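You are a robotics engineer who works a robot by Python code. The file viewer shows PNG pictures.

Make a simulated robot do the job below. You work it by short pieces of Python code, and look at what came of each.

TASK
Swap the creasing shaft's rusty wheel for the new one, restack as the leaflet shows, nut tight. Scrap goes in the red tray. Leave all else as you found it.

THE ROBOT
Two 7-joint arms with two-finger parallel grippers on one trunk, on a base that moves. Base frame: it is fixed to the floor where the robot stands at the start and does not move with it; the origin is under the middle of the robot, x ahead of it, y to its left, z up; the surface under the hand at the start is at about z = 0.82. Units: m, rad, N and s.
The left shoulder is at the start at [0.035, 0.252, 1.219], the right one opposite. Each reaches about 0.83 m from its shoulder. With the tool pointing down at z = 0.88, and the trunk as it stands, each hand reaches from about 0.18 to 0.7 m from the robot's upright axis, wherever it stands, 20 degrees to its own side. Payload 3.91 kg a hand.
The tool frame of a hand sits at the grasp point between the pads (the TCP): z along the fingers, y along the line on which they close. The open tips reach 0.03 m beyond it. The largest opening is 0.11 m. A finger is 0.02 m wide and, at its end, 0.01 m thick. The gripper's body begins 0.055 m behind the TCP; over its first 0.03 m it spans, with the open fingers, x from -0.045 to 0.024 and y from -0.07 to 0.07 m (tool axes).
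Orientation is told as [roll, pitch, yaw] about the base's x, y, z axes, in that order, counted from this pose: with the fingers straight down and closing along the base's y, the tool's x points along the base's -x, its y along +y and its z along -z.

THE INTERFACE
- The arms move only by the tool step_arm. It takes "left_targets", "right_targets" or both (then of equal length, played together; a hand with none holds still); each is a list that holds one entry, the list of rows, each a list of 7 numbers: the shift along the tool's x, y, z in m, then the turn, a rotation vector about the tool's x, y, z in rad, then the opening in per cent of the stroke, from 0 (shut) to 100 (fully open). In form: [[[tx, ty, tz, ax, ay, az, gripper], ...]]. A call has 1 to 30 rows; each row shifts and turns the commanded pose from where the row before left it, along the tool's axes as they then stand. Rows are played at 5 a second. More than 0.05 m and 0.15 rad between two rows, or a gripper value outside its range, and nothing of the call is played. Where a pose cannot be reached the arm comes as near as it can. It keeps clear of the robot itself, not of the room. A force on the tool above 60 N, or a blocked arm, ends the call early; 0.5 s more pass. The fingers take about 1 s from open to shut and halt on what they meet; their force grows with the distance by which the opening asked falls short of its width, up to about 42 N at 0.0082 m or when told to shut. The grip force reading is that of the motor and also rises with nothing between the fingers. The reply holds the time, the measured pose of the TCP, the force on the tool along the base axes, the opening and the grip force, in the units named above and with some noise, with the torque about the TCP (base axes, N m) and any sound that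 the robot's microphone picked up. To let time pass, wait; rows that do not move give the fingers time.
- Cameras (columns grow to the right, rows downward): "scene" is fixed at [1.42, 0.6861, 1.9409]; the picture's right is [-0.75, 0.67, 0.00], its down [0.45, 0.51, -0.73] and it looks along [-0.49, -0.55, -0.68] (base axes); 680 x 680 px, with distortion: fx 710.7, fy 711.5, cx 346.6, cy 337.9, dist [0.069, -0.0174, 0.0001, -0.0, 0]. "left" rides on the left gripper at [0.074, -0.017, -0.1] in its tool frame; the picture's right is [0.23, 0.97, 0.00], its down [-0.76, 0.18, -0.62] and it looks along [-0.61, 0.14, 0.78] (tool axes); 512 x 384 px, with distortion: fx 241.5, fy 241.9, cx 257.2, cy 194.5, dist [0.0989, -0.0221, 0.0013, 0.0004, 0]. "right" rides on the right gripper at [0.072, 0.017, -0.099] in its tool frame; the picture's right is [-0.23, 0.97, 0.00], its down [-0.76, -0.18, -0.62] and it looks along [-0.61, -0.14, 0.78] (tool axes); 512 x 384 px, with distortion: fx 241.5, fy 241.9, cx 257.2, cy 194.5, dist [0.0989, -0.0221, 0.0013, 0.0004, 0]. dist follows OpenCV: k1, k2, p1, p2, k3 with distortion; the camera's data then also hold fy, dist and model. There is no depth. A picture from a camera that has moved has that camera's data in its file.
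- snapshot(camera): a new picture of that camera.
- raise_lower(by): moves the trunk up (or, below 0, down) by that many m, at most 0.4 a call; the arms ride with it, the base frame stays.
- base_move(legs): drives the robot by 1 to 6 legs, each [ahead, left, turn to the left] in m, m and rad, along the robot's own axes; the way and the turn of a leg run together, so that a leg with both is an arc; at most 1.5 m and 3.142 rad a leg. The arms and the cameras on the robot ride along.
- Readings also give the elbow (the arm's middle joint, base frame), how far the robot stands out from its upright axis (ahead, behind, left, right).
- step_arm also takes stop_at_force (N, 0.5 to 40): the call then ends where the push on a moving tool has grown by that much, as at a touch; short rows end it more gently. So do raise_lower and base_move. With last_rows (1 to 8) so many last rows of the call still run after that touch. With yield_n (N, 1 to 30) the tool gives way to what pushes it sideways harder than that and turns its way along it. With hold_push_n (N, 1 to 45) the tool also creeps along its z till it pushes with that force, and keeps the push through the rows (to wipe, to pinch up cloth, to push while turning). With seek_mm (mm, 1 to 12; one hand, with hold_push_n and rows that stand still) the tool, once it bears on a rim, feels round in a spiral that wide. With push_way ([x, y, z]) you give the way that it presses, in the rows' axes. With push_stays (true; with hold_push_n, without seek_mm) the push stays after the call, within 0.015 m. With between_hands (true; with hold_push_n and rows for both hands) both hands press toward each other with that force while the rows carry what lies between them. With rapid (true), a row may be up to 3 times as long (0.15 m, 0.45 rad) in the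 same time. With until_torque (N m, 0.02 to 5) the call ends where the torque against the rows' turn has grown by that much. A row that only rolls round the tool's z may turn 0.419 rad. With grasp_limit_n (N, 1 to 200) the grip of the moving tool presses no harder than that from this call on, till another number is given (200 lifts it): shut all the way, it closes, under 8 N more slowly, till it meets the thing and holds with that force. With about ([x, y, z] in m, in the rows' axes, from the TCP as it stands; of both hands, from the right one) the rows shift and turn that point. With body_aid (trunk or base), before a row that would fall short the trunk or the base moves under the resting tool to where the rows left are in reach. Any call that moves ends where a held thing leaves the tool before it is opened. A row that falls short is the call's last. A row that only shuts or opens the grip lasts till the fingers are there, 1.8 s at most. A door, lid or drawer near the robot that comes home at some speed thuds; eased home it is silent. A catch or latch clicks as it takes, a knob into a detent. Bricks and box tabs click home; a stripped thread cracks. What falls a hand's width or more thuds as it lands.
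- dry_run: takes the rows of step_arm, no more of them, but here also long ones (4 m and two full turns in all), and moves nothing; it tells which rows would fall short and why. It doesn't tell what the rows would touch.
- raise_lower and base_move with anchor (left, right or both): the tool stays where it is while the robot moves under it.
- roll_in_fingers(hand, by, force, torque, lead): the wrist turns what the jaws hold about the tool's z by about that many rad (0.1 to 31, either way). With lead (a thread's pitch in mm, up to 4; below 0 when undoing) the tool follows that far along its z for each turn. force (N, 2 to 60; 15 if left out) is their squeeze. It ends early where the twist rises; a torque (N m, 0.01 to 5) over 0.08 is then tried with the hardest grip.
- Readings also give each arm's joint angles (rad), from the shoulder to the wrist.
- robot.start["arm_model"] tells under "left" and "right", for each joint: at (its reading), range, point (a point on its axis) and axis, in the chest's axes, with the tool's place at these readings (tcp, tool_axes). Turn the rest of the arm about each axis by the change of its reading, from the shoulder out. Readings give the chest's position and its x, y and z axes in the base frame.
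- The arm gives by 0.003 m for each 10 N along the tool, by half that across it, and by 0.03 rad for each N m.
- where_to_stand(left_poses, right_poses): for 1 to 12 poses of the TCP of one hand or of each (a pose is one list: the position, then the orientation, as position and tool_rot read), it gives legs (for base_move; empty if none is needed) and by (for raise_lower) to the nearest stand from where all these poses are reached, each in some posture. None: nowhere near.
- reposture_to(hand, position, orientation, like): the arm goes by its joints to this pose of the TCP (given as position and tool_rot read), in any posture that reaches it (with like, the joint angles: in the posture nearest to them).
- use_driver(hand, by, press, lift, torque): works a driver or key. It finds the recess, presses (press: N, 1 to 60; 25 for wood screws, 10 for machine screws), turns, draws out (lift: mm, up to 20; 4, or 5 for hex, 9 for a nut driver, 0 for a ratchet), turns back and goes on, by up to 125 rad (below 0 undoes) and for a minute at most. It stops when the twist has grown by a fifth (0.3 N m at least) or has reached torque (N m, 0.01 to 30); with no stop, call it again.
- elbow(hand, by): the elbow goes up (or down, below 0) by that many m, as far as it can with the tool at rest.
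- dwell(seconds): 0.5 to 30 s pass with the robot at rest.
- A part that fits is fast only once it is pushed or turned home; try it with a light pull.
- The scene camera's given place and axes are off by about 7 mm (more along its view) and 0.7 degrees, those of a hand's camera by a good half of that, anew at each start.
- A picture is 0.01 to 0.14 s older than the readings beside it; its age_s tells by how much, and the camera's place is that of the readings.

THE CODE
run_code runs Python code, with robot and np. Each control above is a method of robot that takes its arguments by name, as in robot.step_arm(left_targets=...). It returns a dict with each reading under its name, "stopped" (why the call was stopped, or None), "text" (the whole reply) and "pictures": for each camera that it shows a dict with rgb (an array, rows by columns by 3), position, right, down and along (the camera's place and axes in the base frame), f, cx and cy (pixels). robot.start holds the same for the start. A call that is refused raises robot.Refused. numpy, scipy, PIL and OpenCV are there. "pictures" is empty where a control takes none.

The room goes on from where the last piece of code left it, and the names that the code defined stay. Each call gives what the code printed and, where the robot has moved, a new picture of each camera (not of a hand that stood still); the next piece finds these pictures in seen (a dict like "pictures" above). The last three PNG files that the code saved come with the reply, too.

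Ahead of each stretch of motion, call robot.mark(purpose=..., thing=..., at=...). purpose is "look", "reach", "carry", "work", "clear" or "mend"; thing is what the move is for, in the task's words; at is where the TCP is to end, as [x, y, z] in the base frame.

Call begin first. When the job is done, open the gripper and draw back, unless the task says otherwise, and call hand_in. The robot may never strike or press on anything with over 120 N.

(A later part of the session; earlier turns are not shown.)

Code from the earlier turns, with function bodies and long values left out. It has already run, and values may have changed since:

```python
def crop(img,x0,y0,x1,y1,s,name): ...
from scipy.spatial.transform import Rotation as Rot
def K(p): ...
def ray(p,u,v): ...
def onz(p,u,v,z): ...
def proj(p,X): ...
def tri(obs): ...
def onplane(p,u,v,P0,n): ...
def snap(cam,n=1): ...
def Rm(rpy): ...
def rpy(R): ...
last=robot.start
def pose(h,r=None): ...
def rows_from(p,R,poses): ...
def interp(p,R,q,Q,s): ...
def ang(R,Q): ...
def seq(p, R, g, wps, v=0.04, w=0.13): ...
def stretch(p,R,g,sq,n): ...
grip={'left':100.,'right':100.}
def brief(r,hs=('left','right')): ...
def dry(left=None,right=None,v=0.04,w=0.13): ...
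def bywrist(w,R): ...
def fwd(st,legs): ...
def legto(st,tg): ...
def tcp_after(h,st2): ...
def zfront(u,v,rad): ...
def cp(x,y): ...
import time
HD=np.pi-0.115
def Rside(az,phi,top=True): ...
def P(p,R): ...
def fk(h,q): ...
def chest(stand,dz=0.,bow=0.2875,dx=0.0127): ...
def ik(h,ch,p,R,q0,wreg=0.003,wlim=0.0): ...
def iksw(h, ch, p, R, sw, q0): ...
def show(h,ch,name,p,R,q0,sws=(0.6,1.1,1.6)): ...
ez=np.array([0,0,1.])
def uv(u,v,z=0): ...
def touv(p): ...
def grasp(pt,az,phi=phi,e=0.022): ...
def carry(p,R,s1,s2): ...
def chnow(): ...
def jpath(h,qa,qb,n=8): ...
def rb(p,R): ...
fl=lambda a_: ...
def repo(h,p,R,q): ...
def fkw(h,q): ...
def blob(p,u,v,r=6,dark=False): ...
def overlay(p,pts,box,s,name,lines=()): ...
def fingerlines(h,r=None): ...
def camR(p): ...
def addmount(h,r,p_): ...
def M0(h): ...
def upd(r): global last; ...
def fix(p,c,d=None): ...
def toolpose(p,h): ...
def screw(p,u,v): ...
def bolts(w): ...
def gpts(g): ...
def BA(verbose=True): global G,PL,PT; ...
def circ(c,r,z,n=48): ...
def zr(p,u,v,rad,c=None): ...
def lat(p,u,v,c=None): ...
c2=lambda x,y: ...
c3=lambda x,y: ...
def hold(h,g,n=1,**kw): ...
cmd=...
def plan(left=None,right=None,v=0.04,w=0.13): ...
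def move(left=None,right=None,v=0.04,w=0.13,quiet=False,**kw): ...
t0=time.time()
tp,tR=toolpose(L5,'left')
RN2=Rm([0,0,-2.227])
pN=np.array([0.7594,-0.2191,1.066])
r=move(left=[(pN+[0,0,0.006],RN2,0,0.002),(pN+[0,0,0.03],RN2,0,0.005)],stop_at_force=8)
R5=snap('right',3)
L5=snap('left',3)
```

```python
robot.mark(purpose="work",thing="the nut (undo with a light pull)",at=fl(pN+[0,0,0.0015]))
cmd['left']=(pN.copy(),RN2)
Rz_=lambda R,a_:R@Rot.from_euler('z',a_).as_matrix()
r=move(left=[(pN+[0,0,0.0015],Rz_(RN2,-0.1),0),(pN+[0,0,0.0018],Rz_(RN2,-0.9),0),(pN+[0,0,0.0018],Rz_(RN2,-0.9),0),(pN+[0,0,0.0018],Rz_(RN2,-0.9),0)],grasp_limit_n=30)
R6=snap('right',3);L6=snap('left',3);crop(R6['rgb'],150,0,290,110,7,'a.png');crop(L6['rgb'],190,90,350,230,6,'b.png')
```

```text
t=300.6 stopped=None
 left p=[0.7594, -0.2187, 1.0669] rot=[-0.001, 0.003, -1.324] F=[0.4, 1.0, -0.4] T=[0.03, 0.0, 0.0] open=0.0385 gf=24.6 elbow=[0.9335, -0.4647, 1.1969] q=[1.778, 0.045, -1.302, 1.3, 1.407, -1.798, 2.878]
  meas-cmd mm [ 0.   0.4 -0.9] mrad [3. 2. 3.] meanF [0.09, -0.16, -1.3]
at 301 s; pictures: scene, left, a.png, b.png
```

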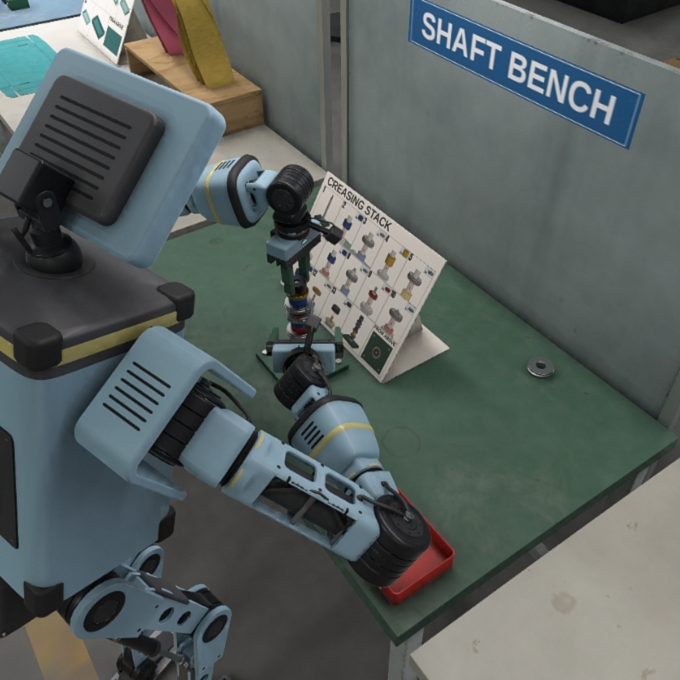

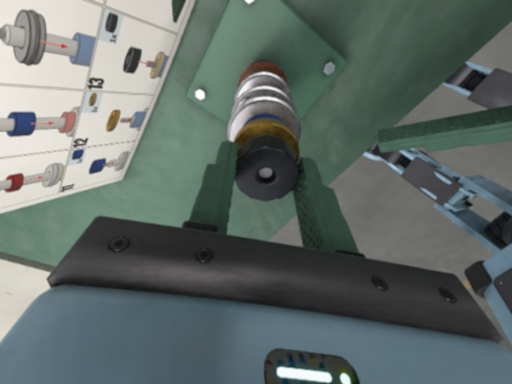

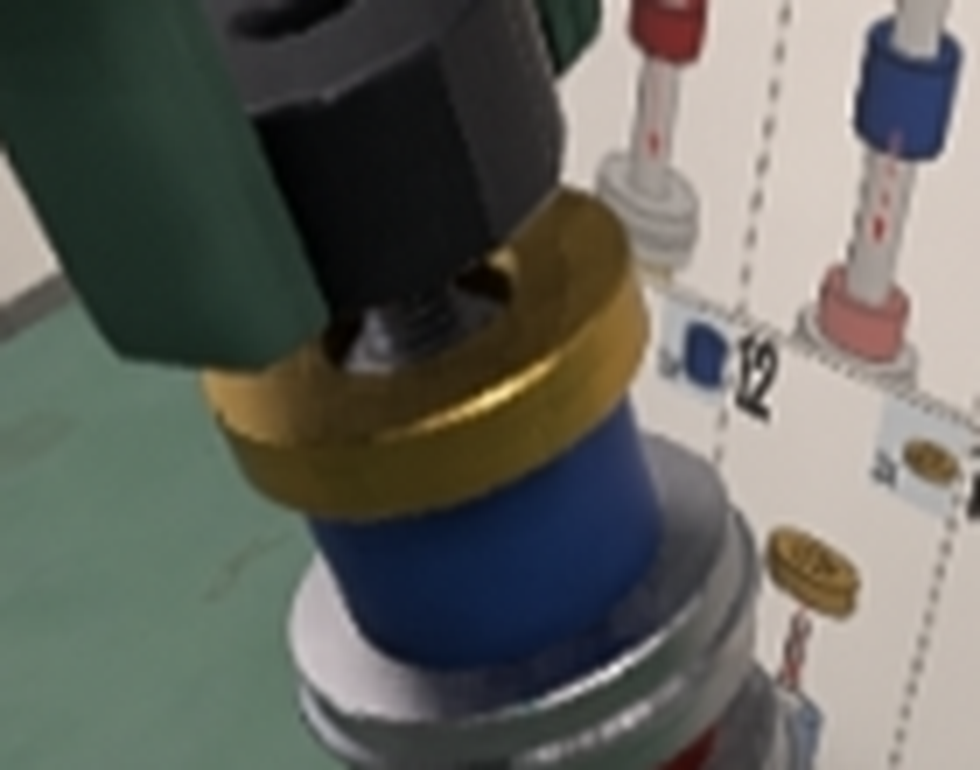

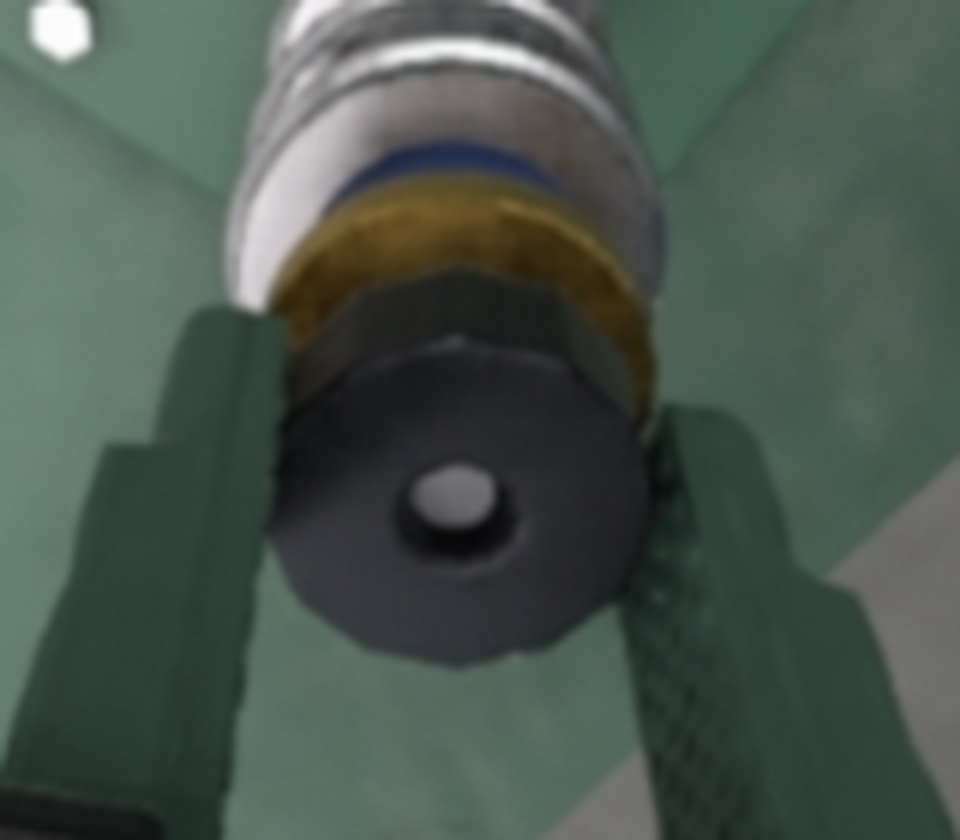

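```python
RN3=cmd['left'][1]
robot.mark(purpose="carry",thing="the nut (off the shaft)",at=fl(pN+[0,0,0.03]))
r=move(left=[(pN+[0,0,0.008],RN3,0,0.002),(pN+[0,0,0.03],RN3,0,0.005),(pN+[0,0,0.03],RN3,0),(pN+[0,0,0.03],RN3,0)],stop_at_force=8)
R6=snap('right',3);L6=snap('left',3);crop(R6['rgb'],150,0,290,110,7,'a.png');crop(L6['rgb'],190,90,350,230,6,'b.png')
```

```text
t=303.0 stopped=None
 left p=[0.7587, -0.2203, 1.0974] rot=[-0.002, 0.002, -1.325] F=[0.1, -0.1, -1.3] T=[-0.02, -0.02, -0.01] open=0.0385 gf=24.6 elbow=[0.9306, -0.464, 1.209] q=[1.822, 0.037, -1.267, 1.283, 1.433, -1.843, 2.871]
  meas-cmd mm [-0.7 -1.2  1.4] mrad [1. 2. 2.] meanF [-0.1, 0.27, -1.4]
at 303 s; pictures: scene, left, a.png, b.png
```

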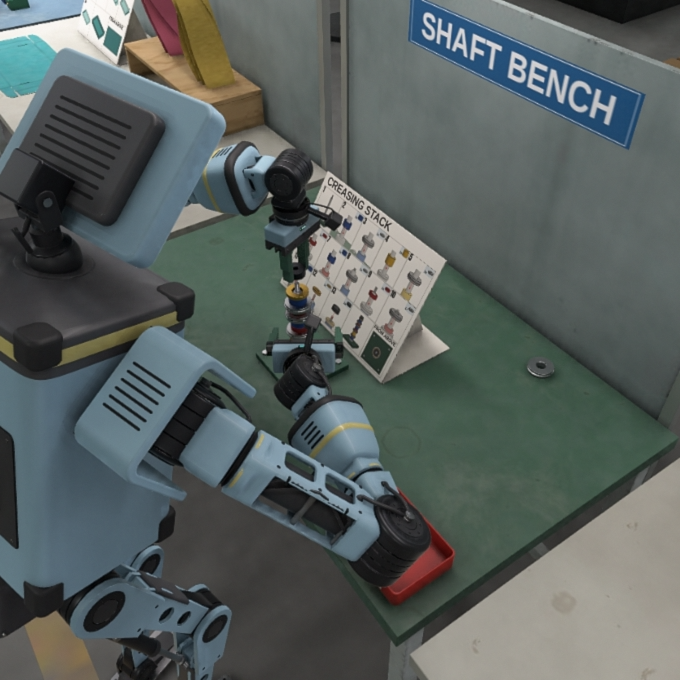

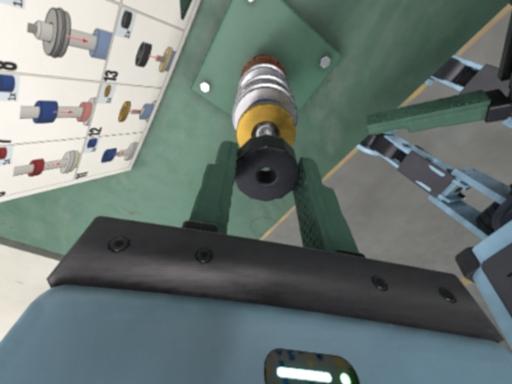

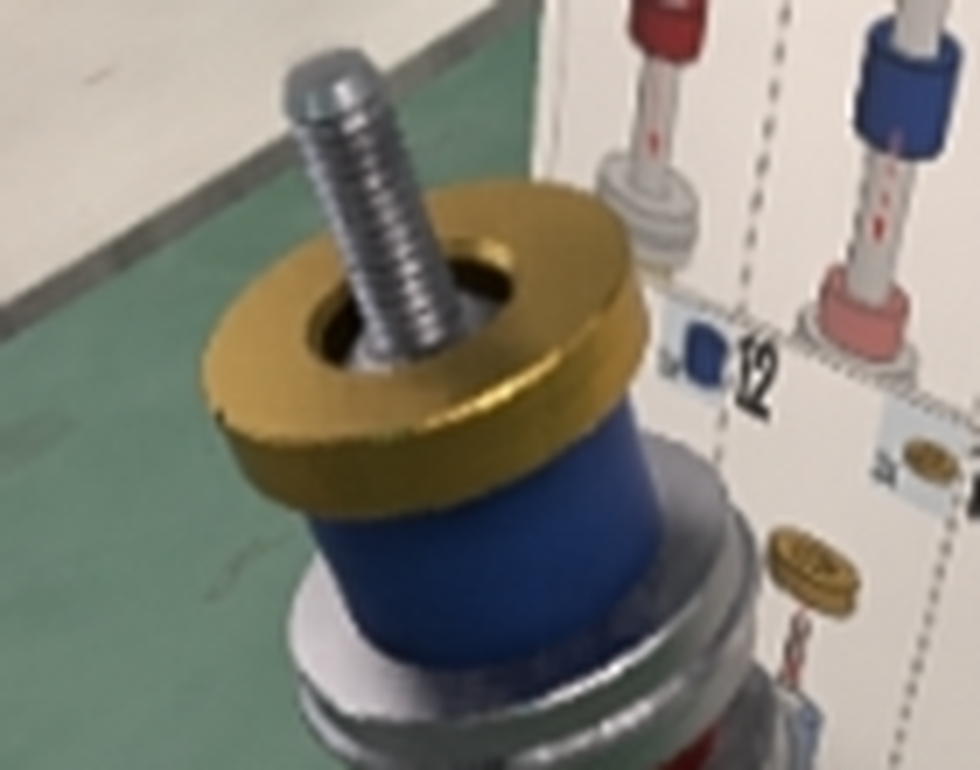

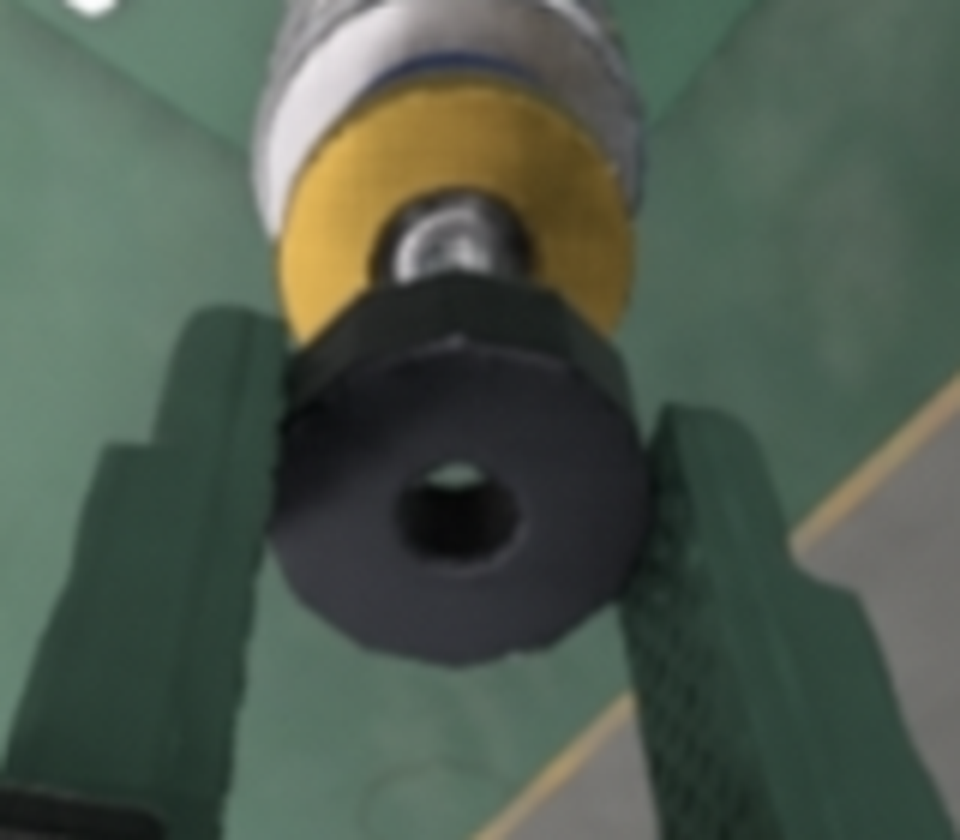

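```python
NUTOFF=cmd['left']
Rc=fix(R6,'right');SH=np.array([0.7593,-0.2189])
Z=dict(wash=1.024,blue11=1.0175,w10=0.9975,red9=0.9835,w8=0.9715,blue7=0.9575,red6=0.9375,w5=0.9255,yel=0.9115,rust=0.8815,blue2=0.8675,collar=0.8475)
def front(c,r_,z,p_): 
    a0=np.arctan2(*(p_['position'][:2]-c)[::-1]);t_=a0+np.linspace(-1.5,1.5,25);return np.stack([c[0]+r_*np.cos(t_),c[1]+r_*np.sin(t_),np.full(25,z)],1)
ln=[front(SH,.023,1.024,Rc),front(SH,.023,1.0175,Rc),front(SH,.019,.9975,Rc),front(SH,.0265,.9975,Rc),front(SH,.0265,.9835,Rc),front(SH,.0265,.9715,Rc),front(SH,.0265,.9575,Rc),front(SH,.019,.9375,Rc),front(SH,.0265,.9255,Rc),front(SH,.0265,.9115,Rc),front(SH,.019,.8815,Rc),front(SH,.0265,.8675,Rc),front(SH,.023,.8475,Rc)]
overlay(Rc,[],(170,30,300,215),7,'a.png',ln)
PHI=np.radians(33);GP=np.array([-0.0069,0,0.0256])
def gp(pt,az,phi=PHI):
    R=Rside(HD+az,phi,True);return np.array(pt,float)-R@GP,R
ZT=0.8235
PARK=[(uv(0.745,0.035),0.5),(uv(0.705,0.13),0.3),(uv(0.83,0.04),0.5),(uv(0.795,0.14),0.3)]
ch=chnow();q0=np.array([0.5,0.9,-0.7,1.7,0.3,-1,-2.2])
for z in (0.99,1.06,0.874): show('right',ch,'shaft',*gp([*SH,z],0.7),q0,(0.9,1.3))
for P_,az in PARK: show('right',ch,'park',*gp(P_+ez*0.83,az),q0,(0.9,1.3))
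# left parking pose
RLp=Rm([0,-0.5,2.55]);pLp=np.array([0.835,-0.405,1.10])
t_,M_=M0('left');Lp=dict(L6);Lp['position']=pLp+RLp@t_;Lp['right'],Lp['down'],Lp['along']=(RLp@M_).T
print(proj(fix(Lp,'left'),[[*SH,z] for z in (0.85,0.95,1.045,1.1)]+[P_+ez*0.83 for P_,a_ in PARK]))
show('left',ch,'wait',pLp,RLp,np.array([1.6,0.3,-1.2,1.6,1.3,-1.5,0.3]),(1.1,1.5))
```

```text
shaft    sw0.9 [ 1.04  0.47 -1.03  2.18  0.21 -1.35 -2.3 ] err 0.000 [0.94 0.16 1.  ] m 0.34
shaft    sw1.3 [ 1.41  0.59 -1.43  2.18  0.28 -1.26 -1.93] err 0.000 [0.89 0.19 1.09] m 0.34
shaft    sw0.9 [ 1.17  0.43 -0.95  2.23  0.35 -1.52 -2.31] err 0.000 [0.91 0.15 1.03] m 0.29
shaft    sw1.3 [ 1.53  0.58 -1.33  2.23  0.46 -1.37 -1.97] err 0.000 [0.88 0.18 1.12] m 0.29
shaft    sw0.9 [ 0.87  0.49 -1.13  1.99 -0.02 -1.06 -2.22] err 0.000 [0.99 0.18 0.96] m 0.53
shaft    sw1.3 [ 1.23  0.57 -1.55  1.99 -0.01 -1.07 -1.82] err 0.000 [0.92 0.18 1.04] m 0.53
park     sw0.9 [ 0.41  0.7  -0.67  2.05 -0.05 -0.86 -2.33] err 0.000 [1.1  0.26 0.95] m 0.46
park     sw1.3 [ 0.79  0.9  -1.17  2.05 -0.16 -0.9  -1.87] err 0.000 [1.03 0.29 1.02] m 0.46
park     sw0.9 [ 0.26  0.7  -0.37  2.02  0.   -0.83 -2.37] err 0.000 [1.13 0.27 0.95] m 0.50
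park     sw1.3 [ 0.53  0.97 -0.81  2.02 -0.12 -0.85 -1.91] err 0.000 [1.07 0.32 1.02] m 0.50
park     sw0.9 [ 0.25  0.77 -0.75  2.26 -0.28 -0.95 -2.15] err 0.000 [1.14 0.28 0.96] m 0.26
park     sw1.3 [ 0.71  0.95 -1.31  2.26 -0.36 -1.07 -1.74] err 0.000 [1.05 0.31 1.02] m 0.26
park     sw0.9 [-0.05  0.69 -0.29  2.25 -0.17 -0.85 -2.31] err 0.000 [1.21 0.29 0.96] m 0.26
park     sw1.3 [ 0.19  1.   -0.67  2.25 -0.32 -0.94 -1.84] err 0.000 [1.14 0.34 1.02] m 0.26
[[182.9114  68.0233]
 [166.1286 122.7847]
 [145.028  187.4391]
 [129.0584 233.63  ]
 [114.8531  89.9371]
 [ 92.5181 111.0776]
 [ 64.374   42.8031]
 [ 39.5807  72.4759]]
wait     sw1.1 [ 1.42  0.79 -0.86  2.15  1.28 -1.6   0.42] err 0.000 [ 1.07 -0.68  1.13] m 0.36
wait     sw1.5 [ 1.9   0.93 -1.43  2.15  1.44 -1.25  0.49] err 0.000 [ 1.08 -0.71  1.23] m 0.36
at 303 s; pictures: a.png
```

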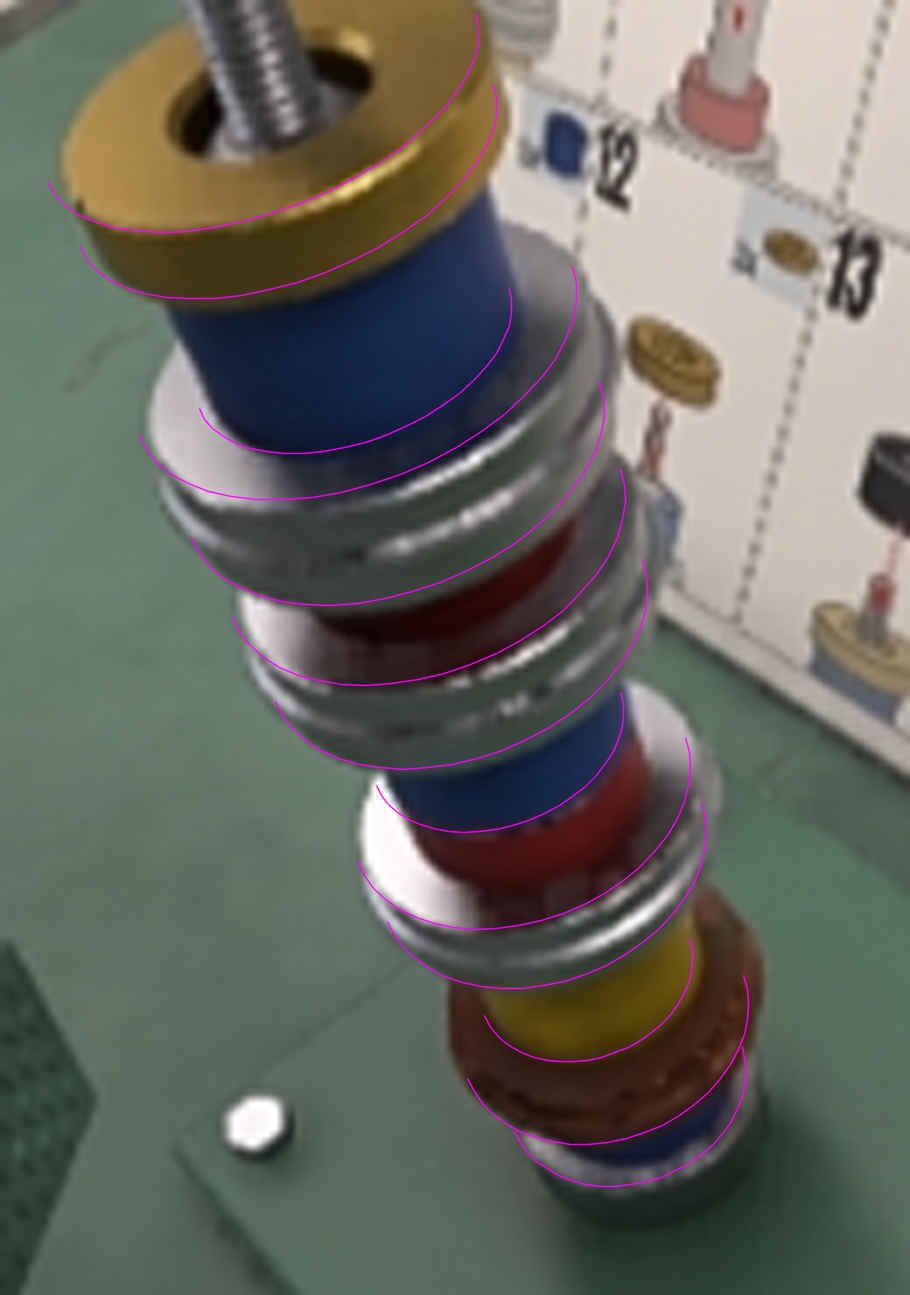

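```python
AZ=0.7;dS=np.array([np.cos(HD+AZ),np.sin(HD+AZ),0])
g1=np.array([*SH,0.9905]);p1,RG=gp(g1,AZ)
RLp=Rm([0,-0.5,2.42]);pLp=np.array([0.835,-0.405,1.10])
wl=[(pLp,RLp,0)];wr=[(p1-dS*0.04,RG,72)]
dry(wl,wr)
robot.mark(purpose="reach",thing="the top wheel with its blue spacer and washer (left hand takes the nut aside)",at=fl(p1))
r=move(wl,wr)
R7=snap('right',4);L7=snap('left',4)
Rc=fix(R7,'right');Lc=fix(L7,'left')
ln=lambda c:[front(SH,.023,1.024,c),front(SH,.019,.9975,c),front(SH,.0265,.9975,c),front(SH,.0285,.9905,c),front(SH,.0265,.9835,c),circ(SH,.004,1.045)]
overlay(Rc,[],(170,30,340,215),6,'a.png',ln(Rc));overlay(Lc,[],(20,60,230,230),5,'b.png',ln(Lc)+fingerlines('right'))
```

```text
20 every row is in reach
t=307.5 stopped=None
 left p=[0.8356, -0.4054, 1.0998] rot=[-0.007, -0.506, 2.427] F=[0.6, -0.1, -2.3] T=[-0.05, 0.02, 0.0] open=0.0385 gf=24.7 elbow=[1.0896, -0.7102, 1.2024] q=[1.766, 0.93, -1.279, 2.126, 1.478, -1.295, 0.316]
 right p=[0.8082, -0.1848, 1.0119] rot=[0.006, 0.994, 0.589] F=[0.0, 0.2, -0.1] T=[0.03, 0.01, 0.01] open=0.0789 gf=0.0 elbow=[0.9493, 0.1893, 0.9999] q=[1.019, 0.553, -1.068, 2.323, 0.185, -1.412, -2.227]
  meas-cmd mm [ 0.6 -0.4 -0.2] mrad [9. 0. 4.] meanF None
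  meas-cmd mm [0.8 2.2 1.7] mrad [ 3.  1. -1.] meanF None
at 307 s; pictures: scene, right, left, a.png, b.png
```

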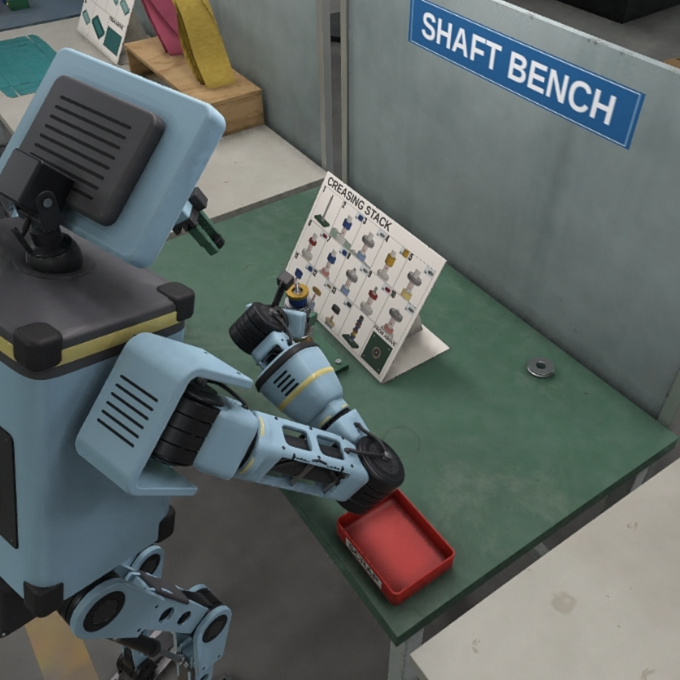

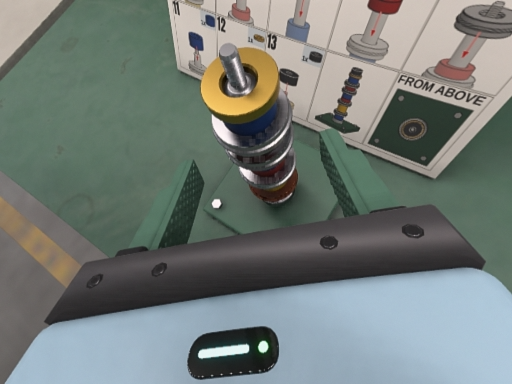

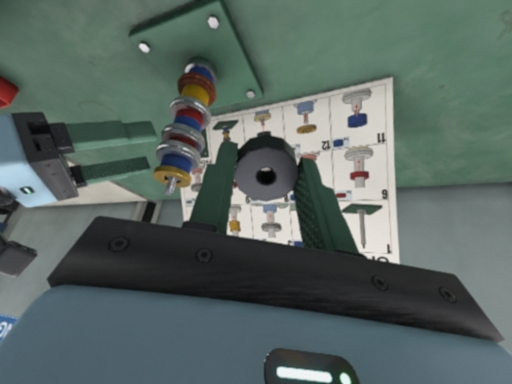

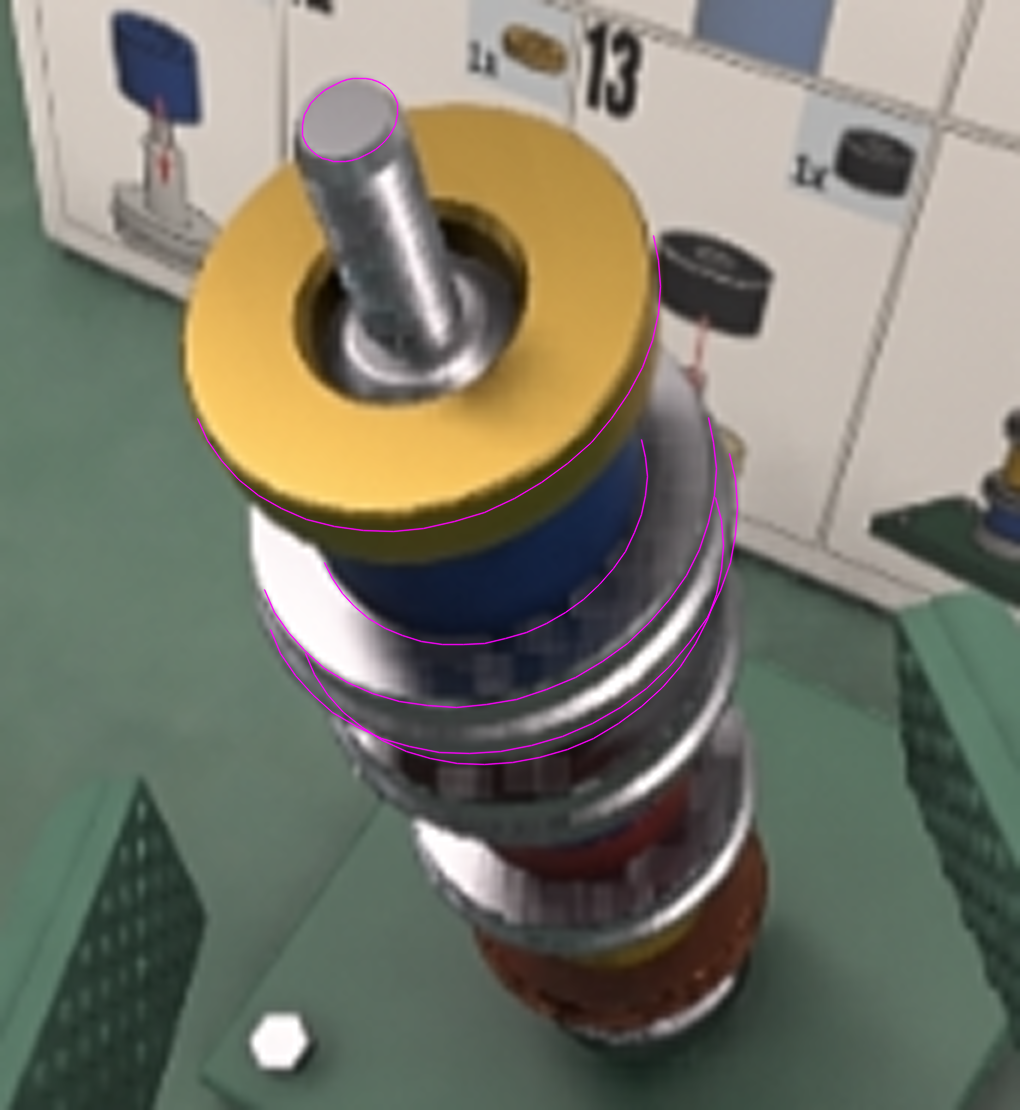

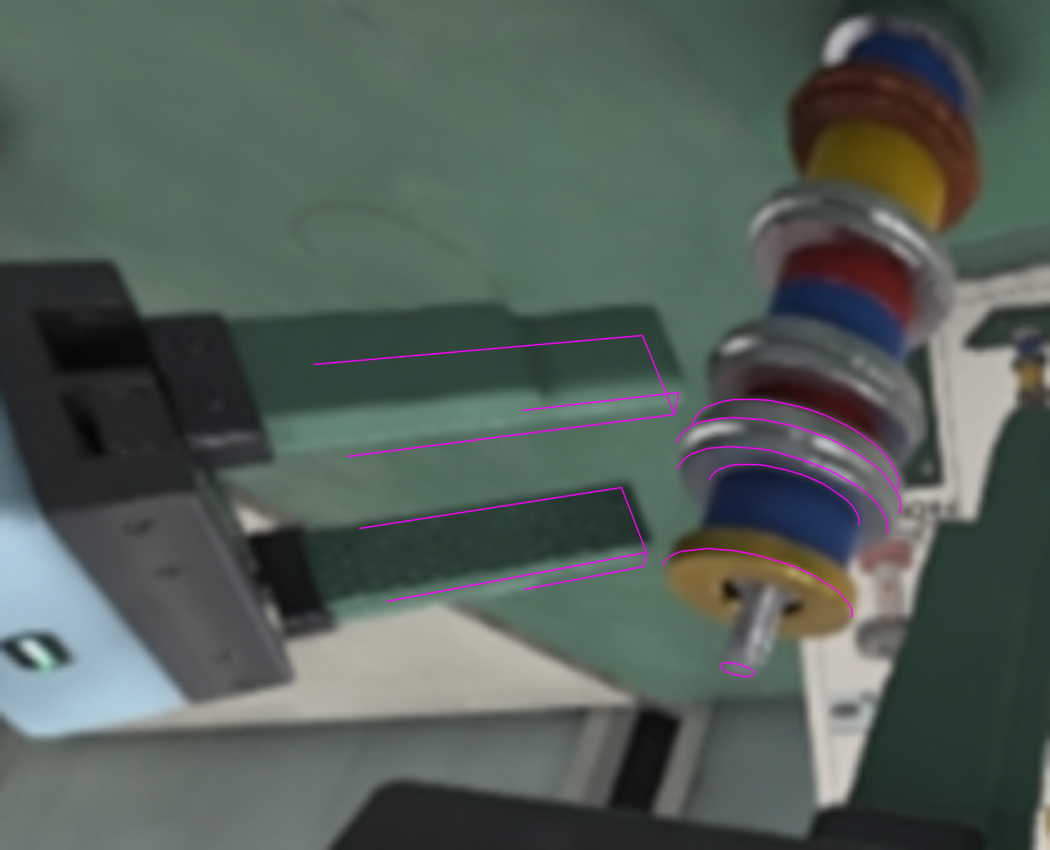

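```python
tp,tR=toolpose(R7,'right');print('cam-derived - cmd',((tp-cmd['right'][0])*1000).round(1),(Rot.from_matrix(tR@cmd['right'][1].T).as_rotvec()*1000).round(1))
print('fk-cmd',((fkw('right',last['right_joint angles'])[0]-cmd['right'][0])*1000).round(1))
print('tip ray at z=1.045',onz(Rc,170+349/6-.5,30+120/6-.5,1.045),'washer centre',onz(Rc,170+413/6-.5,30+302/6-.5,1.024))
r=move(right=[(p1,RG,66,0.014),(p1,RG,66)])
R8=snap('right',3);L8=snap('left',4)
crop(L8['rgb'],90,80,230,220,7,'b.png');overlay(fix(R8,'right'),[],(180,60,360,230),6,'a.png',ln(fix(R8,'right')))
tp,tR=toolpose(R8,'right');print('cam-derived - cmd',((tp-cmd['right'][0])*1000).round(1),(Rot.from_matrix(tR@cmd['right'][1].T).as_rotvec()*1000).round(1))
```

```text
cam-derived - cmd [2.  1.2 0.7] [ 2.7 -1.6 -0.1]
fk-cmd [1.7 0.7 0.9]
tip ray at z=1.045 [ 0.7593 -0.2189  1.045 ] washer centre [ 0.758  -0.2201  1.024 ]
t=308.9 stopped=None
 right p=[0.7741, -0.2101, 1.0102] rot=[0.007, 0.991, 0.588] F=[0.2, 0.0, 0.2] T=[-0.01, 0.0, -0.02] open=0.0731 gf=0.0 elbow=[0.9345, 0.1662, 1.0074] q=[1.079, 0.487, -1.065, 2.182, 0.222, -1.36, -2.255]
  meas-cmd mm [ 0. -1. -0.] mrad [ 5. -1. -3.] meanF None
cam-derived - cmd [1.5 0.5 0.4] [ 5.3 -0.4 -1.4]
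at 309 s; pictures: scene, right, b.png, a.png
```

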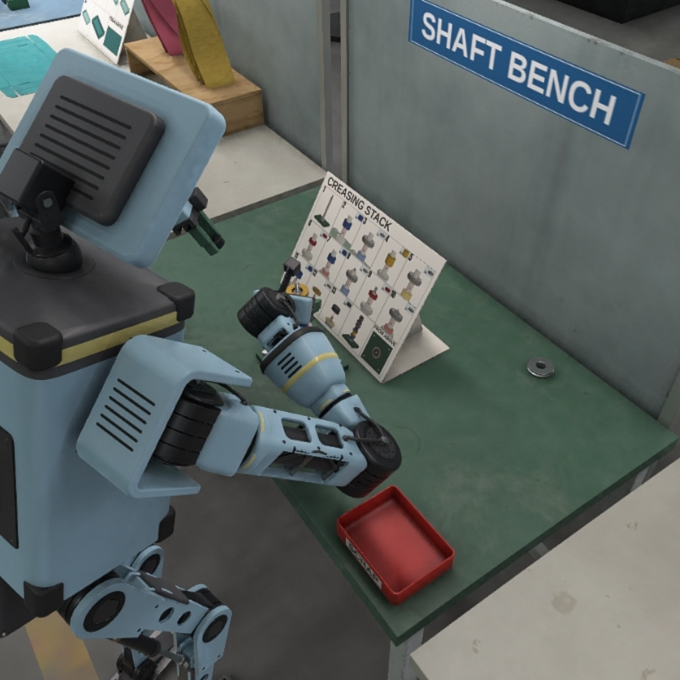

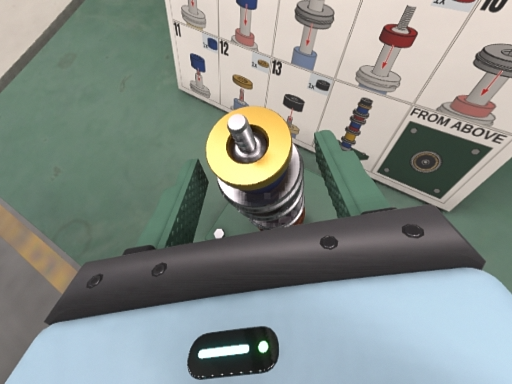

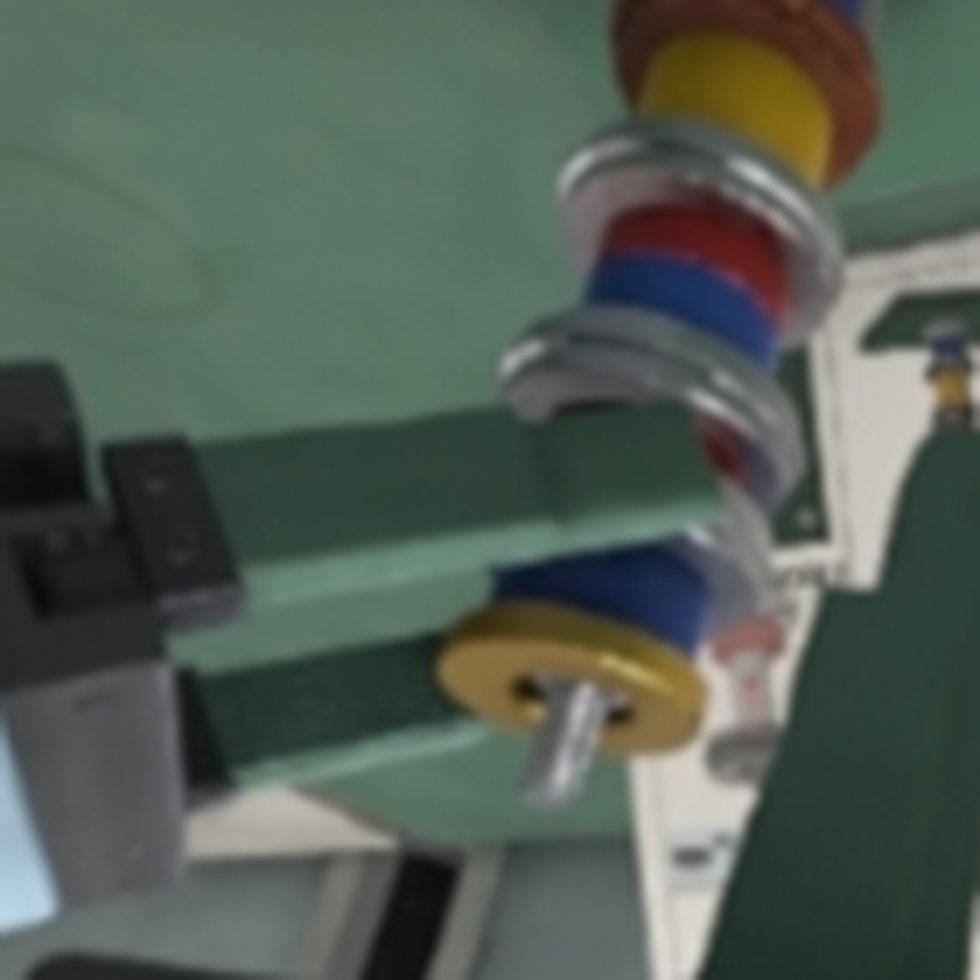

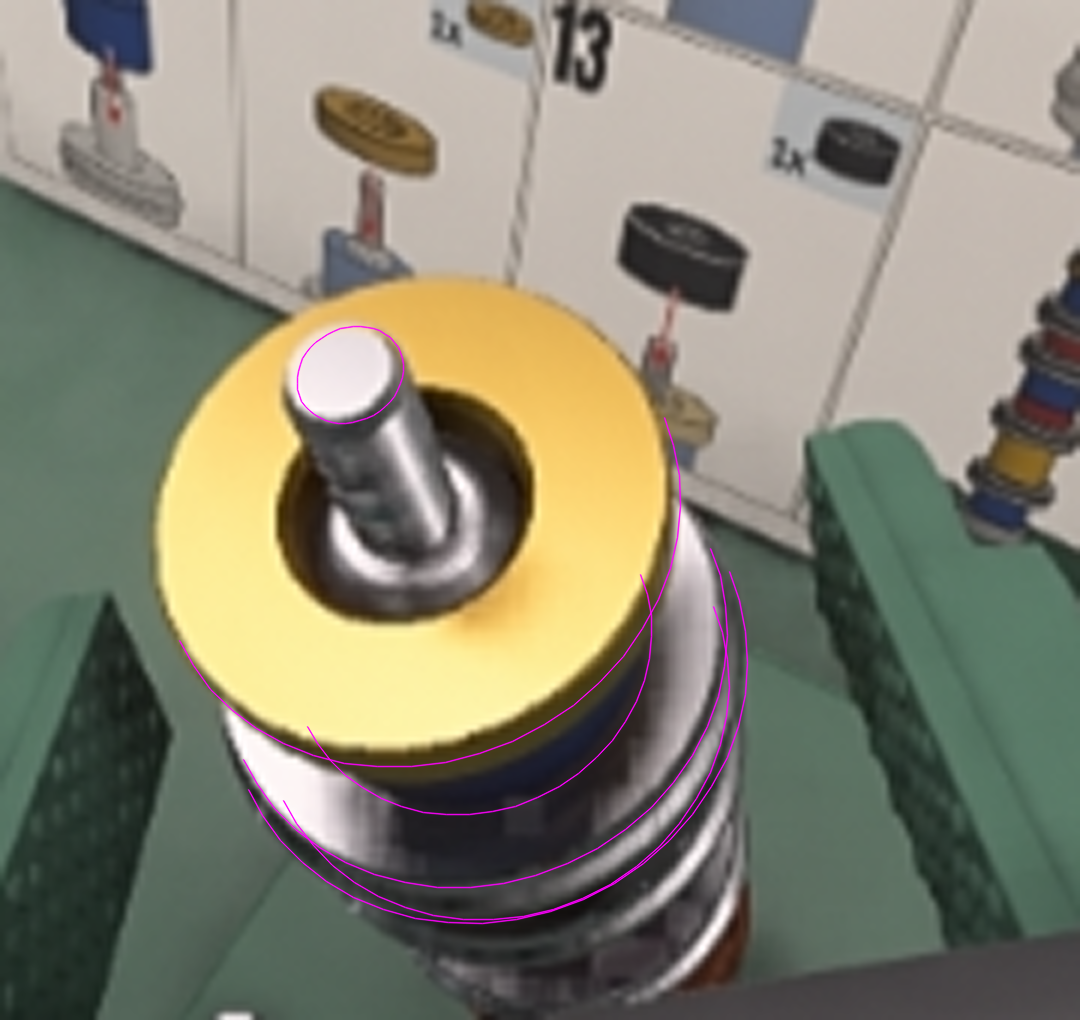

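```python
cmd['right']=(cmd['right'][0]+[0.0015,0.0010,0.0003],cmd['right'][1])
def close(h,**kw):
    p,R=cmd[h];grip[h]=0;return move(**{h:[(p,R,0)]*3},**kw)
r=move(right=[(p1,RG,60)],quiet=True)
r=close('right',grasp_limit_n=200)
robot.mark(purpose="carry",thing="the top wheel with its blue spacer and washer (off the shaft)",at=fl(p1+ez*0.072))
r=move(right=[(p1+ez*0.012,RG,0,0.004)]+[(p1+ez*0.012,RG,0)]*2)
R8=snap('right',3);L8=snap('left',4)
crop(L8['rgb'],90,80,230,220,7,'b.png');crop(R8['rgb'],180,60,360,230,6,'a.png')
```

```text
t=310.4 stopped=None
 right p=[0.7729, -0.2098, 1.012] rot=[0.006, 0.991, 0.588] F=[0.7, -1.2, 0.2] T=[0.01, -0.03, -0.02] open=0.0563 gf=42.2 elbow=[0.9397, 0.1644, 1.005] q=[1.08, 0.483, -1.066, 2.175, 0.222, -1.358, -2.257]
  meas-cmd mm [-1.2 -0.7  1.8] mrad [ 5. -1. -2.] meanF [0.51, 0.08, -0.06]
t=311.6 stopped=None
 right p=[0.7738, -0.2093, 1.0238] rot=[0.0, 0.994, 0.585] F=[0.4, 0.5, -2.8] T=[0.02, -0.05, -0.01] open=0.0555 gf=38.2 elbow=[0.9308, 0.1603, 1.0121] q=[1.1, 0.482, -1.054, 2.19, 0.246, -1.381, -2.258]
  meas-cmd mm [-0.3 -0.2  1.6] mrad [ 0. -1.  0.] meanF [0.56, 0.02, -3.18]
at 312 s; pictures: scene, right, b.png, a.png
```

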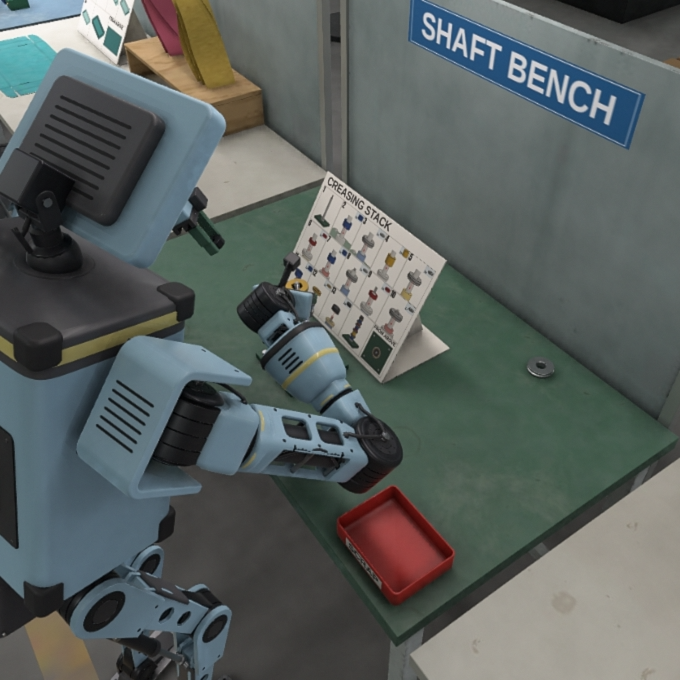

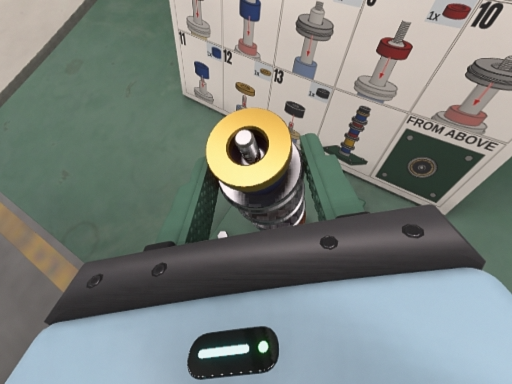

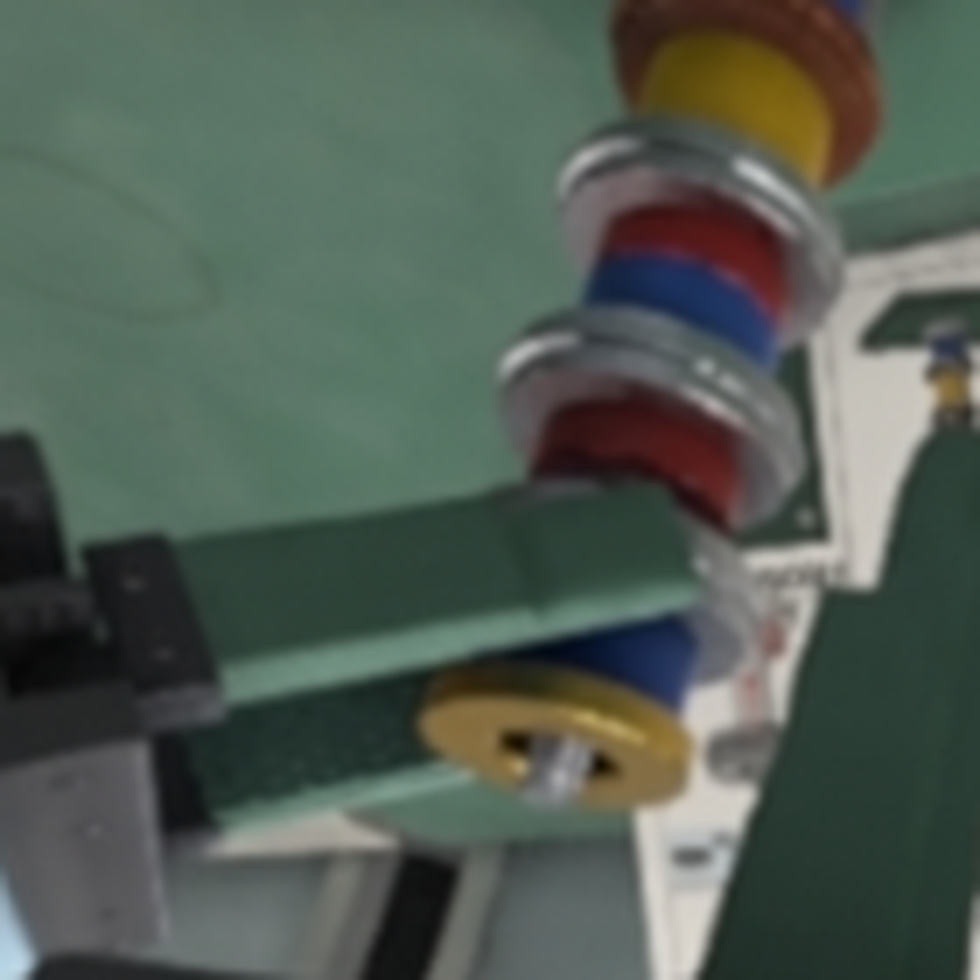

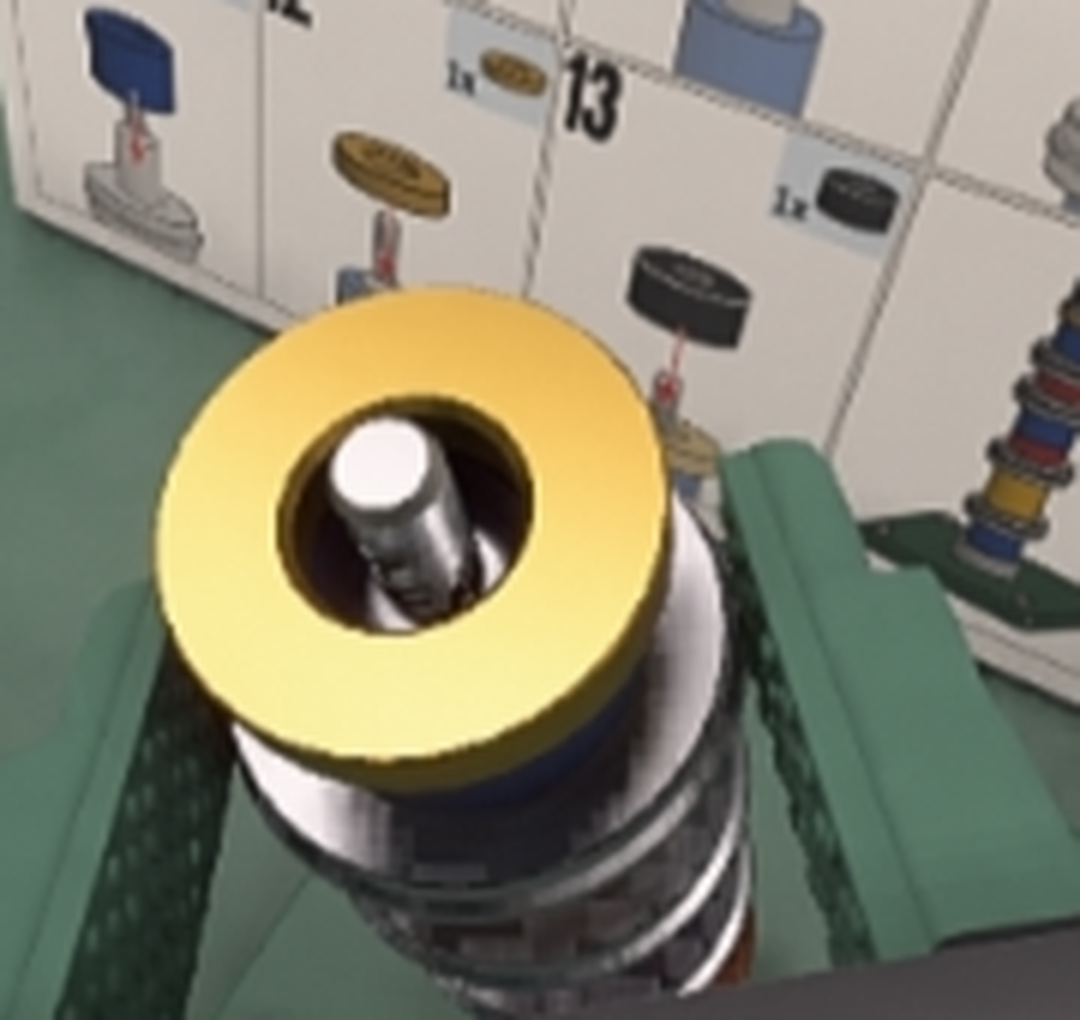

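```python
def bez(P_,n=60):
    P_=np.array(P_,float);t=np.linspace(0,1,n)[:,None];return (1-t)**3*P_[0]+3*t*(1-t)**2*P_[1]+3*t*t*(1-t)*P_[2]+t**3*P_[3]
def line(a_,b_,n=12): return np.linspace(np.array(a_,float),np.array(b_,float),n)
def timed(pts,vlim,acc=0.008,v0=0.0,v1=0.0):
    # pts: dense polyline, vlim: per point limit (m per row). returns fractional indices, one per row
    s=np.r_[0,np.cumsum(np.linalg.norm(np.diff(pts,axis=0),axis=1))]
    S_=np.linspace(0,s[-1],400);vl=np.interp(S_,s,vlim);ds=S_[1];v=vl.copy();v[0]=min(v[0],max(v0,1e-3));v[-1]=min(v[-1],max(v1,1e-3))
    for i in range(1,400): v[i]=min(v[i],np.sqrt(v[i-1]**2+2*acc*ds))
    for i in range(398,-1,-1): v[i]=min(v[i],np.sqrt(v[i+1]**2+2*acc*ds))
    T=np.r_[0,np.cumsum(ds/((v[1:]+v[:-1])/2))];n=int(np.ceil(T[-1]))
    return np.interp(np.interp(np.arange(1,n+1)*T[-1]/n,T,S_),s,np.arange(len(pts)))
def glide(segs,acc=0.008,v0=0.,v1=0.):
    # segs: (points, vmax, (az0,az1), (g0,g1)[, (phi0,phi1)]) of the grip point -> waypoints for the right hand
    pts=[];vl=[];az=[];g=[];ph=[]
    for sg in segs:
        P_=sg[0];n=len(P_);s=np.r_[0,np.cumsum(np.linalg.norm(np.diff(P_,axis=0),axis=1))];s/=s[-1];e=s*s*(3-2*s)
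        pts+=list(P_);vl+=[sg[1]]*n;az+=list(sg[2][0]+(sg[2][1]-sg[2][0])*e);g+=list(sg[3][0]+(sg[3][1]-sg[3][0])*s)
        f=sg[4] if len(sg)>4 else (PHI,PHI);ph+=list(f[0]+(f[1]-f[0])*e)
    pts=np.array(pts);ix=timed(pts,vl,acc,v0,v1);I=np.arange(len(pts));out=[]
    for i in ix:
        out.append((*gp([np.interp(i,I,pts[:,k]) for k in range(3)],np.interp(i,I,az),np.interp(i,I,ph)),float(np.interp(i,I,g)),0.048))
    return out
def gpt(): return cmd['right'][0]+cmd['right'][1]@GP
ZTOP=1.064
def to_park(k,zend):
    P_,az=PARK[k];a_=gpt();top=np.array([*SH,ZTOP]);e=P_+ez*zend
    return glide([(line(a_,top-ez*0.004),0.012,(AZ,AZ),(0,0)),(np.vstack([bez([top-ez*0.004,top+ez*0.012,top+ez*0.012+(e-top)*[.1,.1,0],top+ez*0.012+(e-top)*[.25,.25,0]],15),bez([top+ez*0.012+(e-top)*[.25,.25,0],top+ez*0.012+(e-top)*[.8,.8,0],e+ez*0.15,e])[1:]]),0.032,(AZ,az),(0,0))],acc=0.006)
w_=to_park(0,0.845);dry(None,w_)
robot.mark(purpose="carry",thing="the top wheel with its blue spacer and washer (to the bench)",at=fl(gp(PARK[0][0]+ez*0.8305,PARK[0][1])[0]))
r=move(right=w_)
R9=snap('right',3);L9=snap('left',4)
crop(L9['rgb'],0,20,200,170,5,'b.png');crop(R9['rgb'],180,60,360,230,6,'a.png')
```

```text
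21 every row is in reach
t=316.0 stopped=None
 right p=[0.758, -0.0459, 0.8658] rot=[0.002, 0.99, 0.385] F=[0.3, -0.2, -3.6] T=[0.02, -0.06, 0.0] open=0.0555 gf=38.6 elbow=[1.0548, 0.2856, 0.989] q=[0.592, 0.826, -0.888, 2.091, -0.07, -0.915, -2.114]
  meas-cmd mm [-2.5 -1.8  1.1] mrad [ 3. -4. -2.] meanF None
at 316 s; pictures: scene, right, b.png, a.png
```

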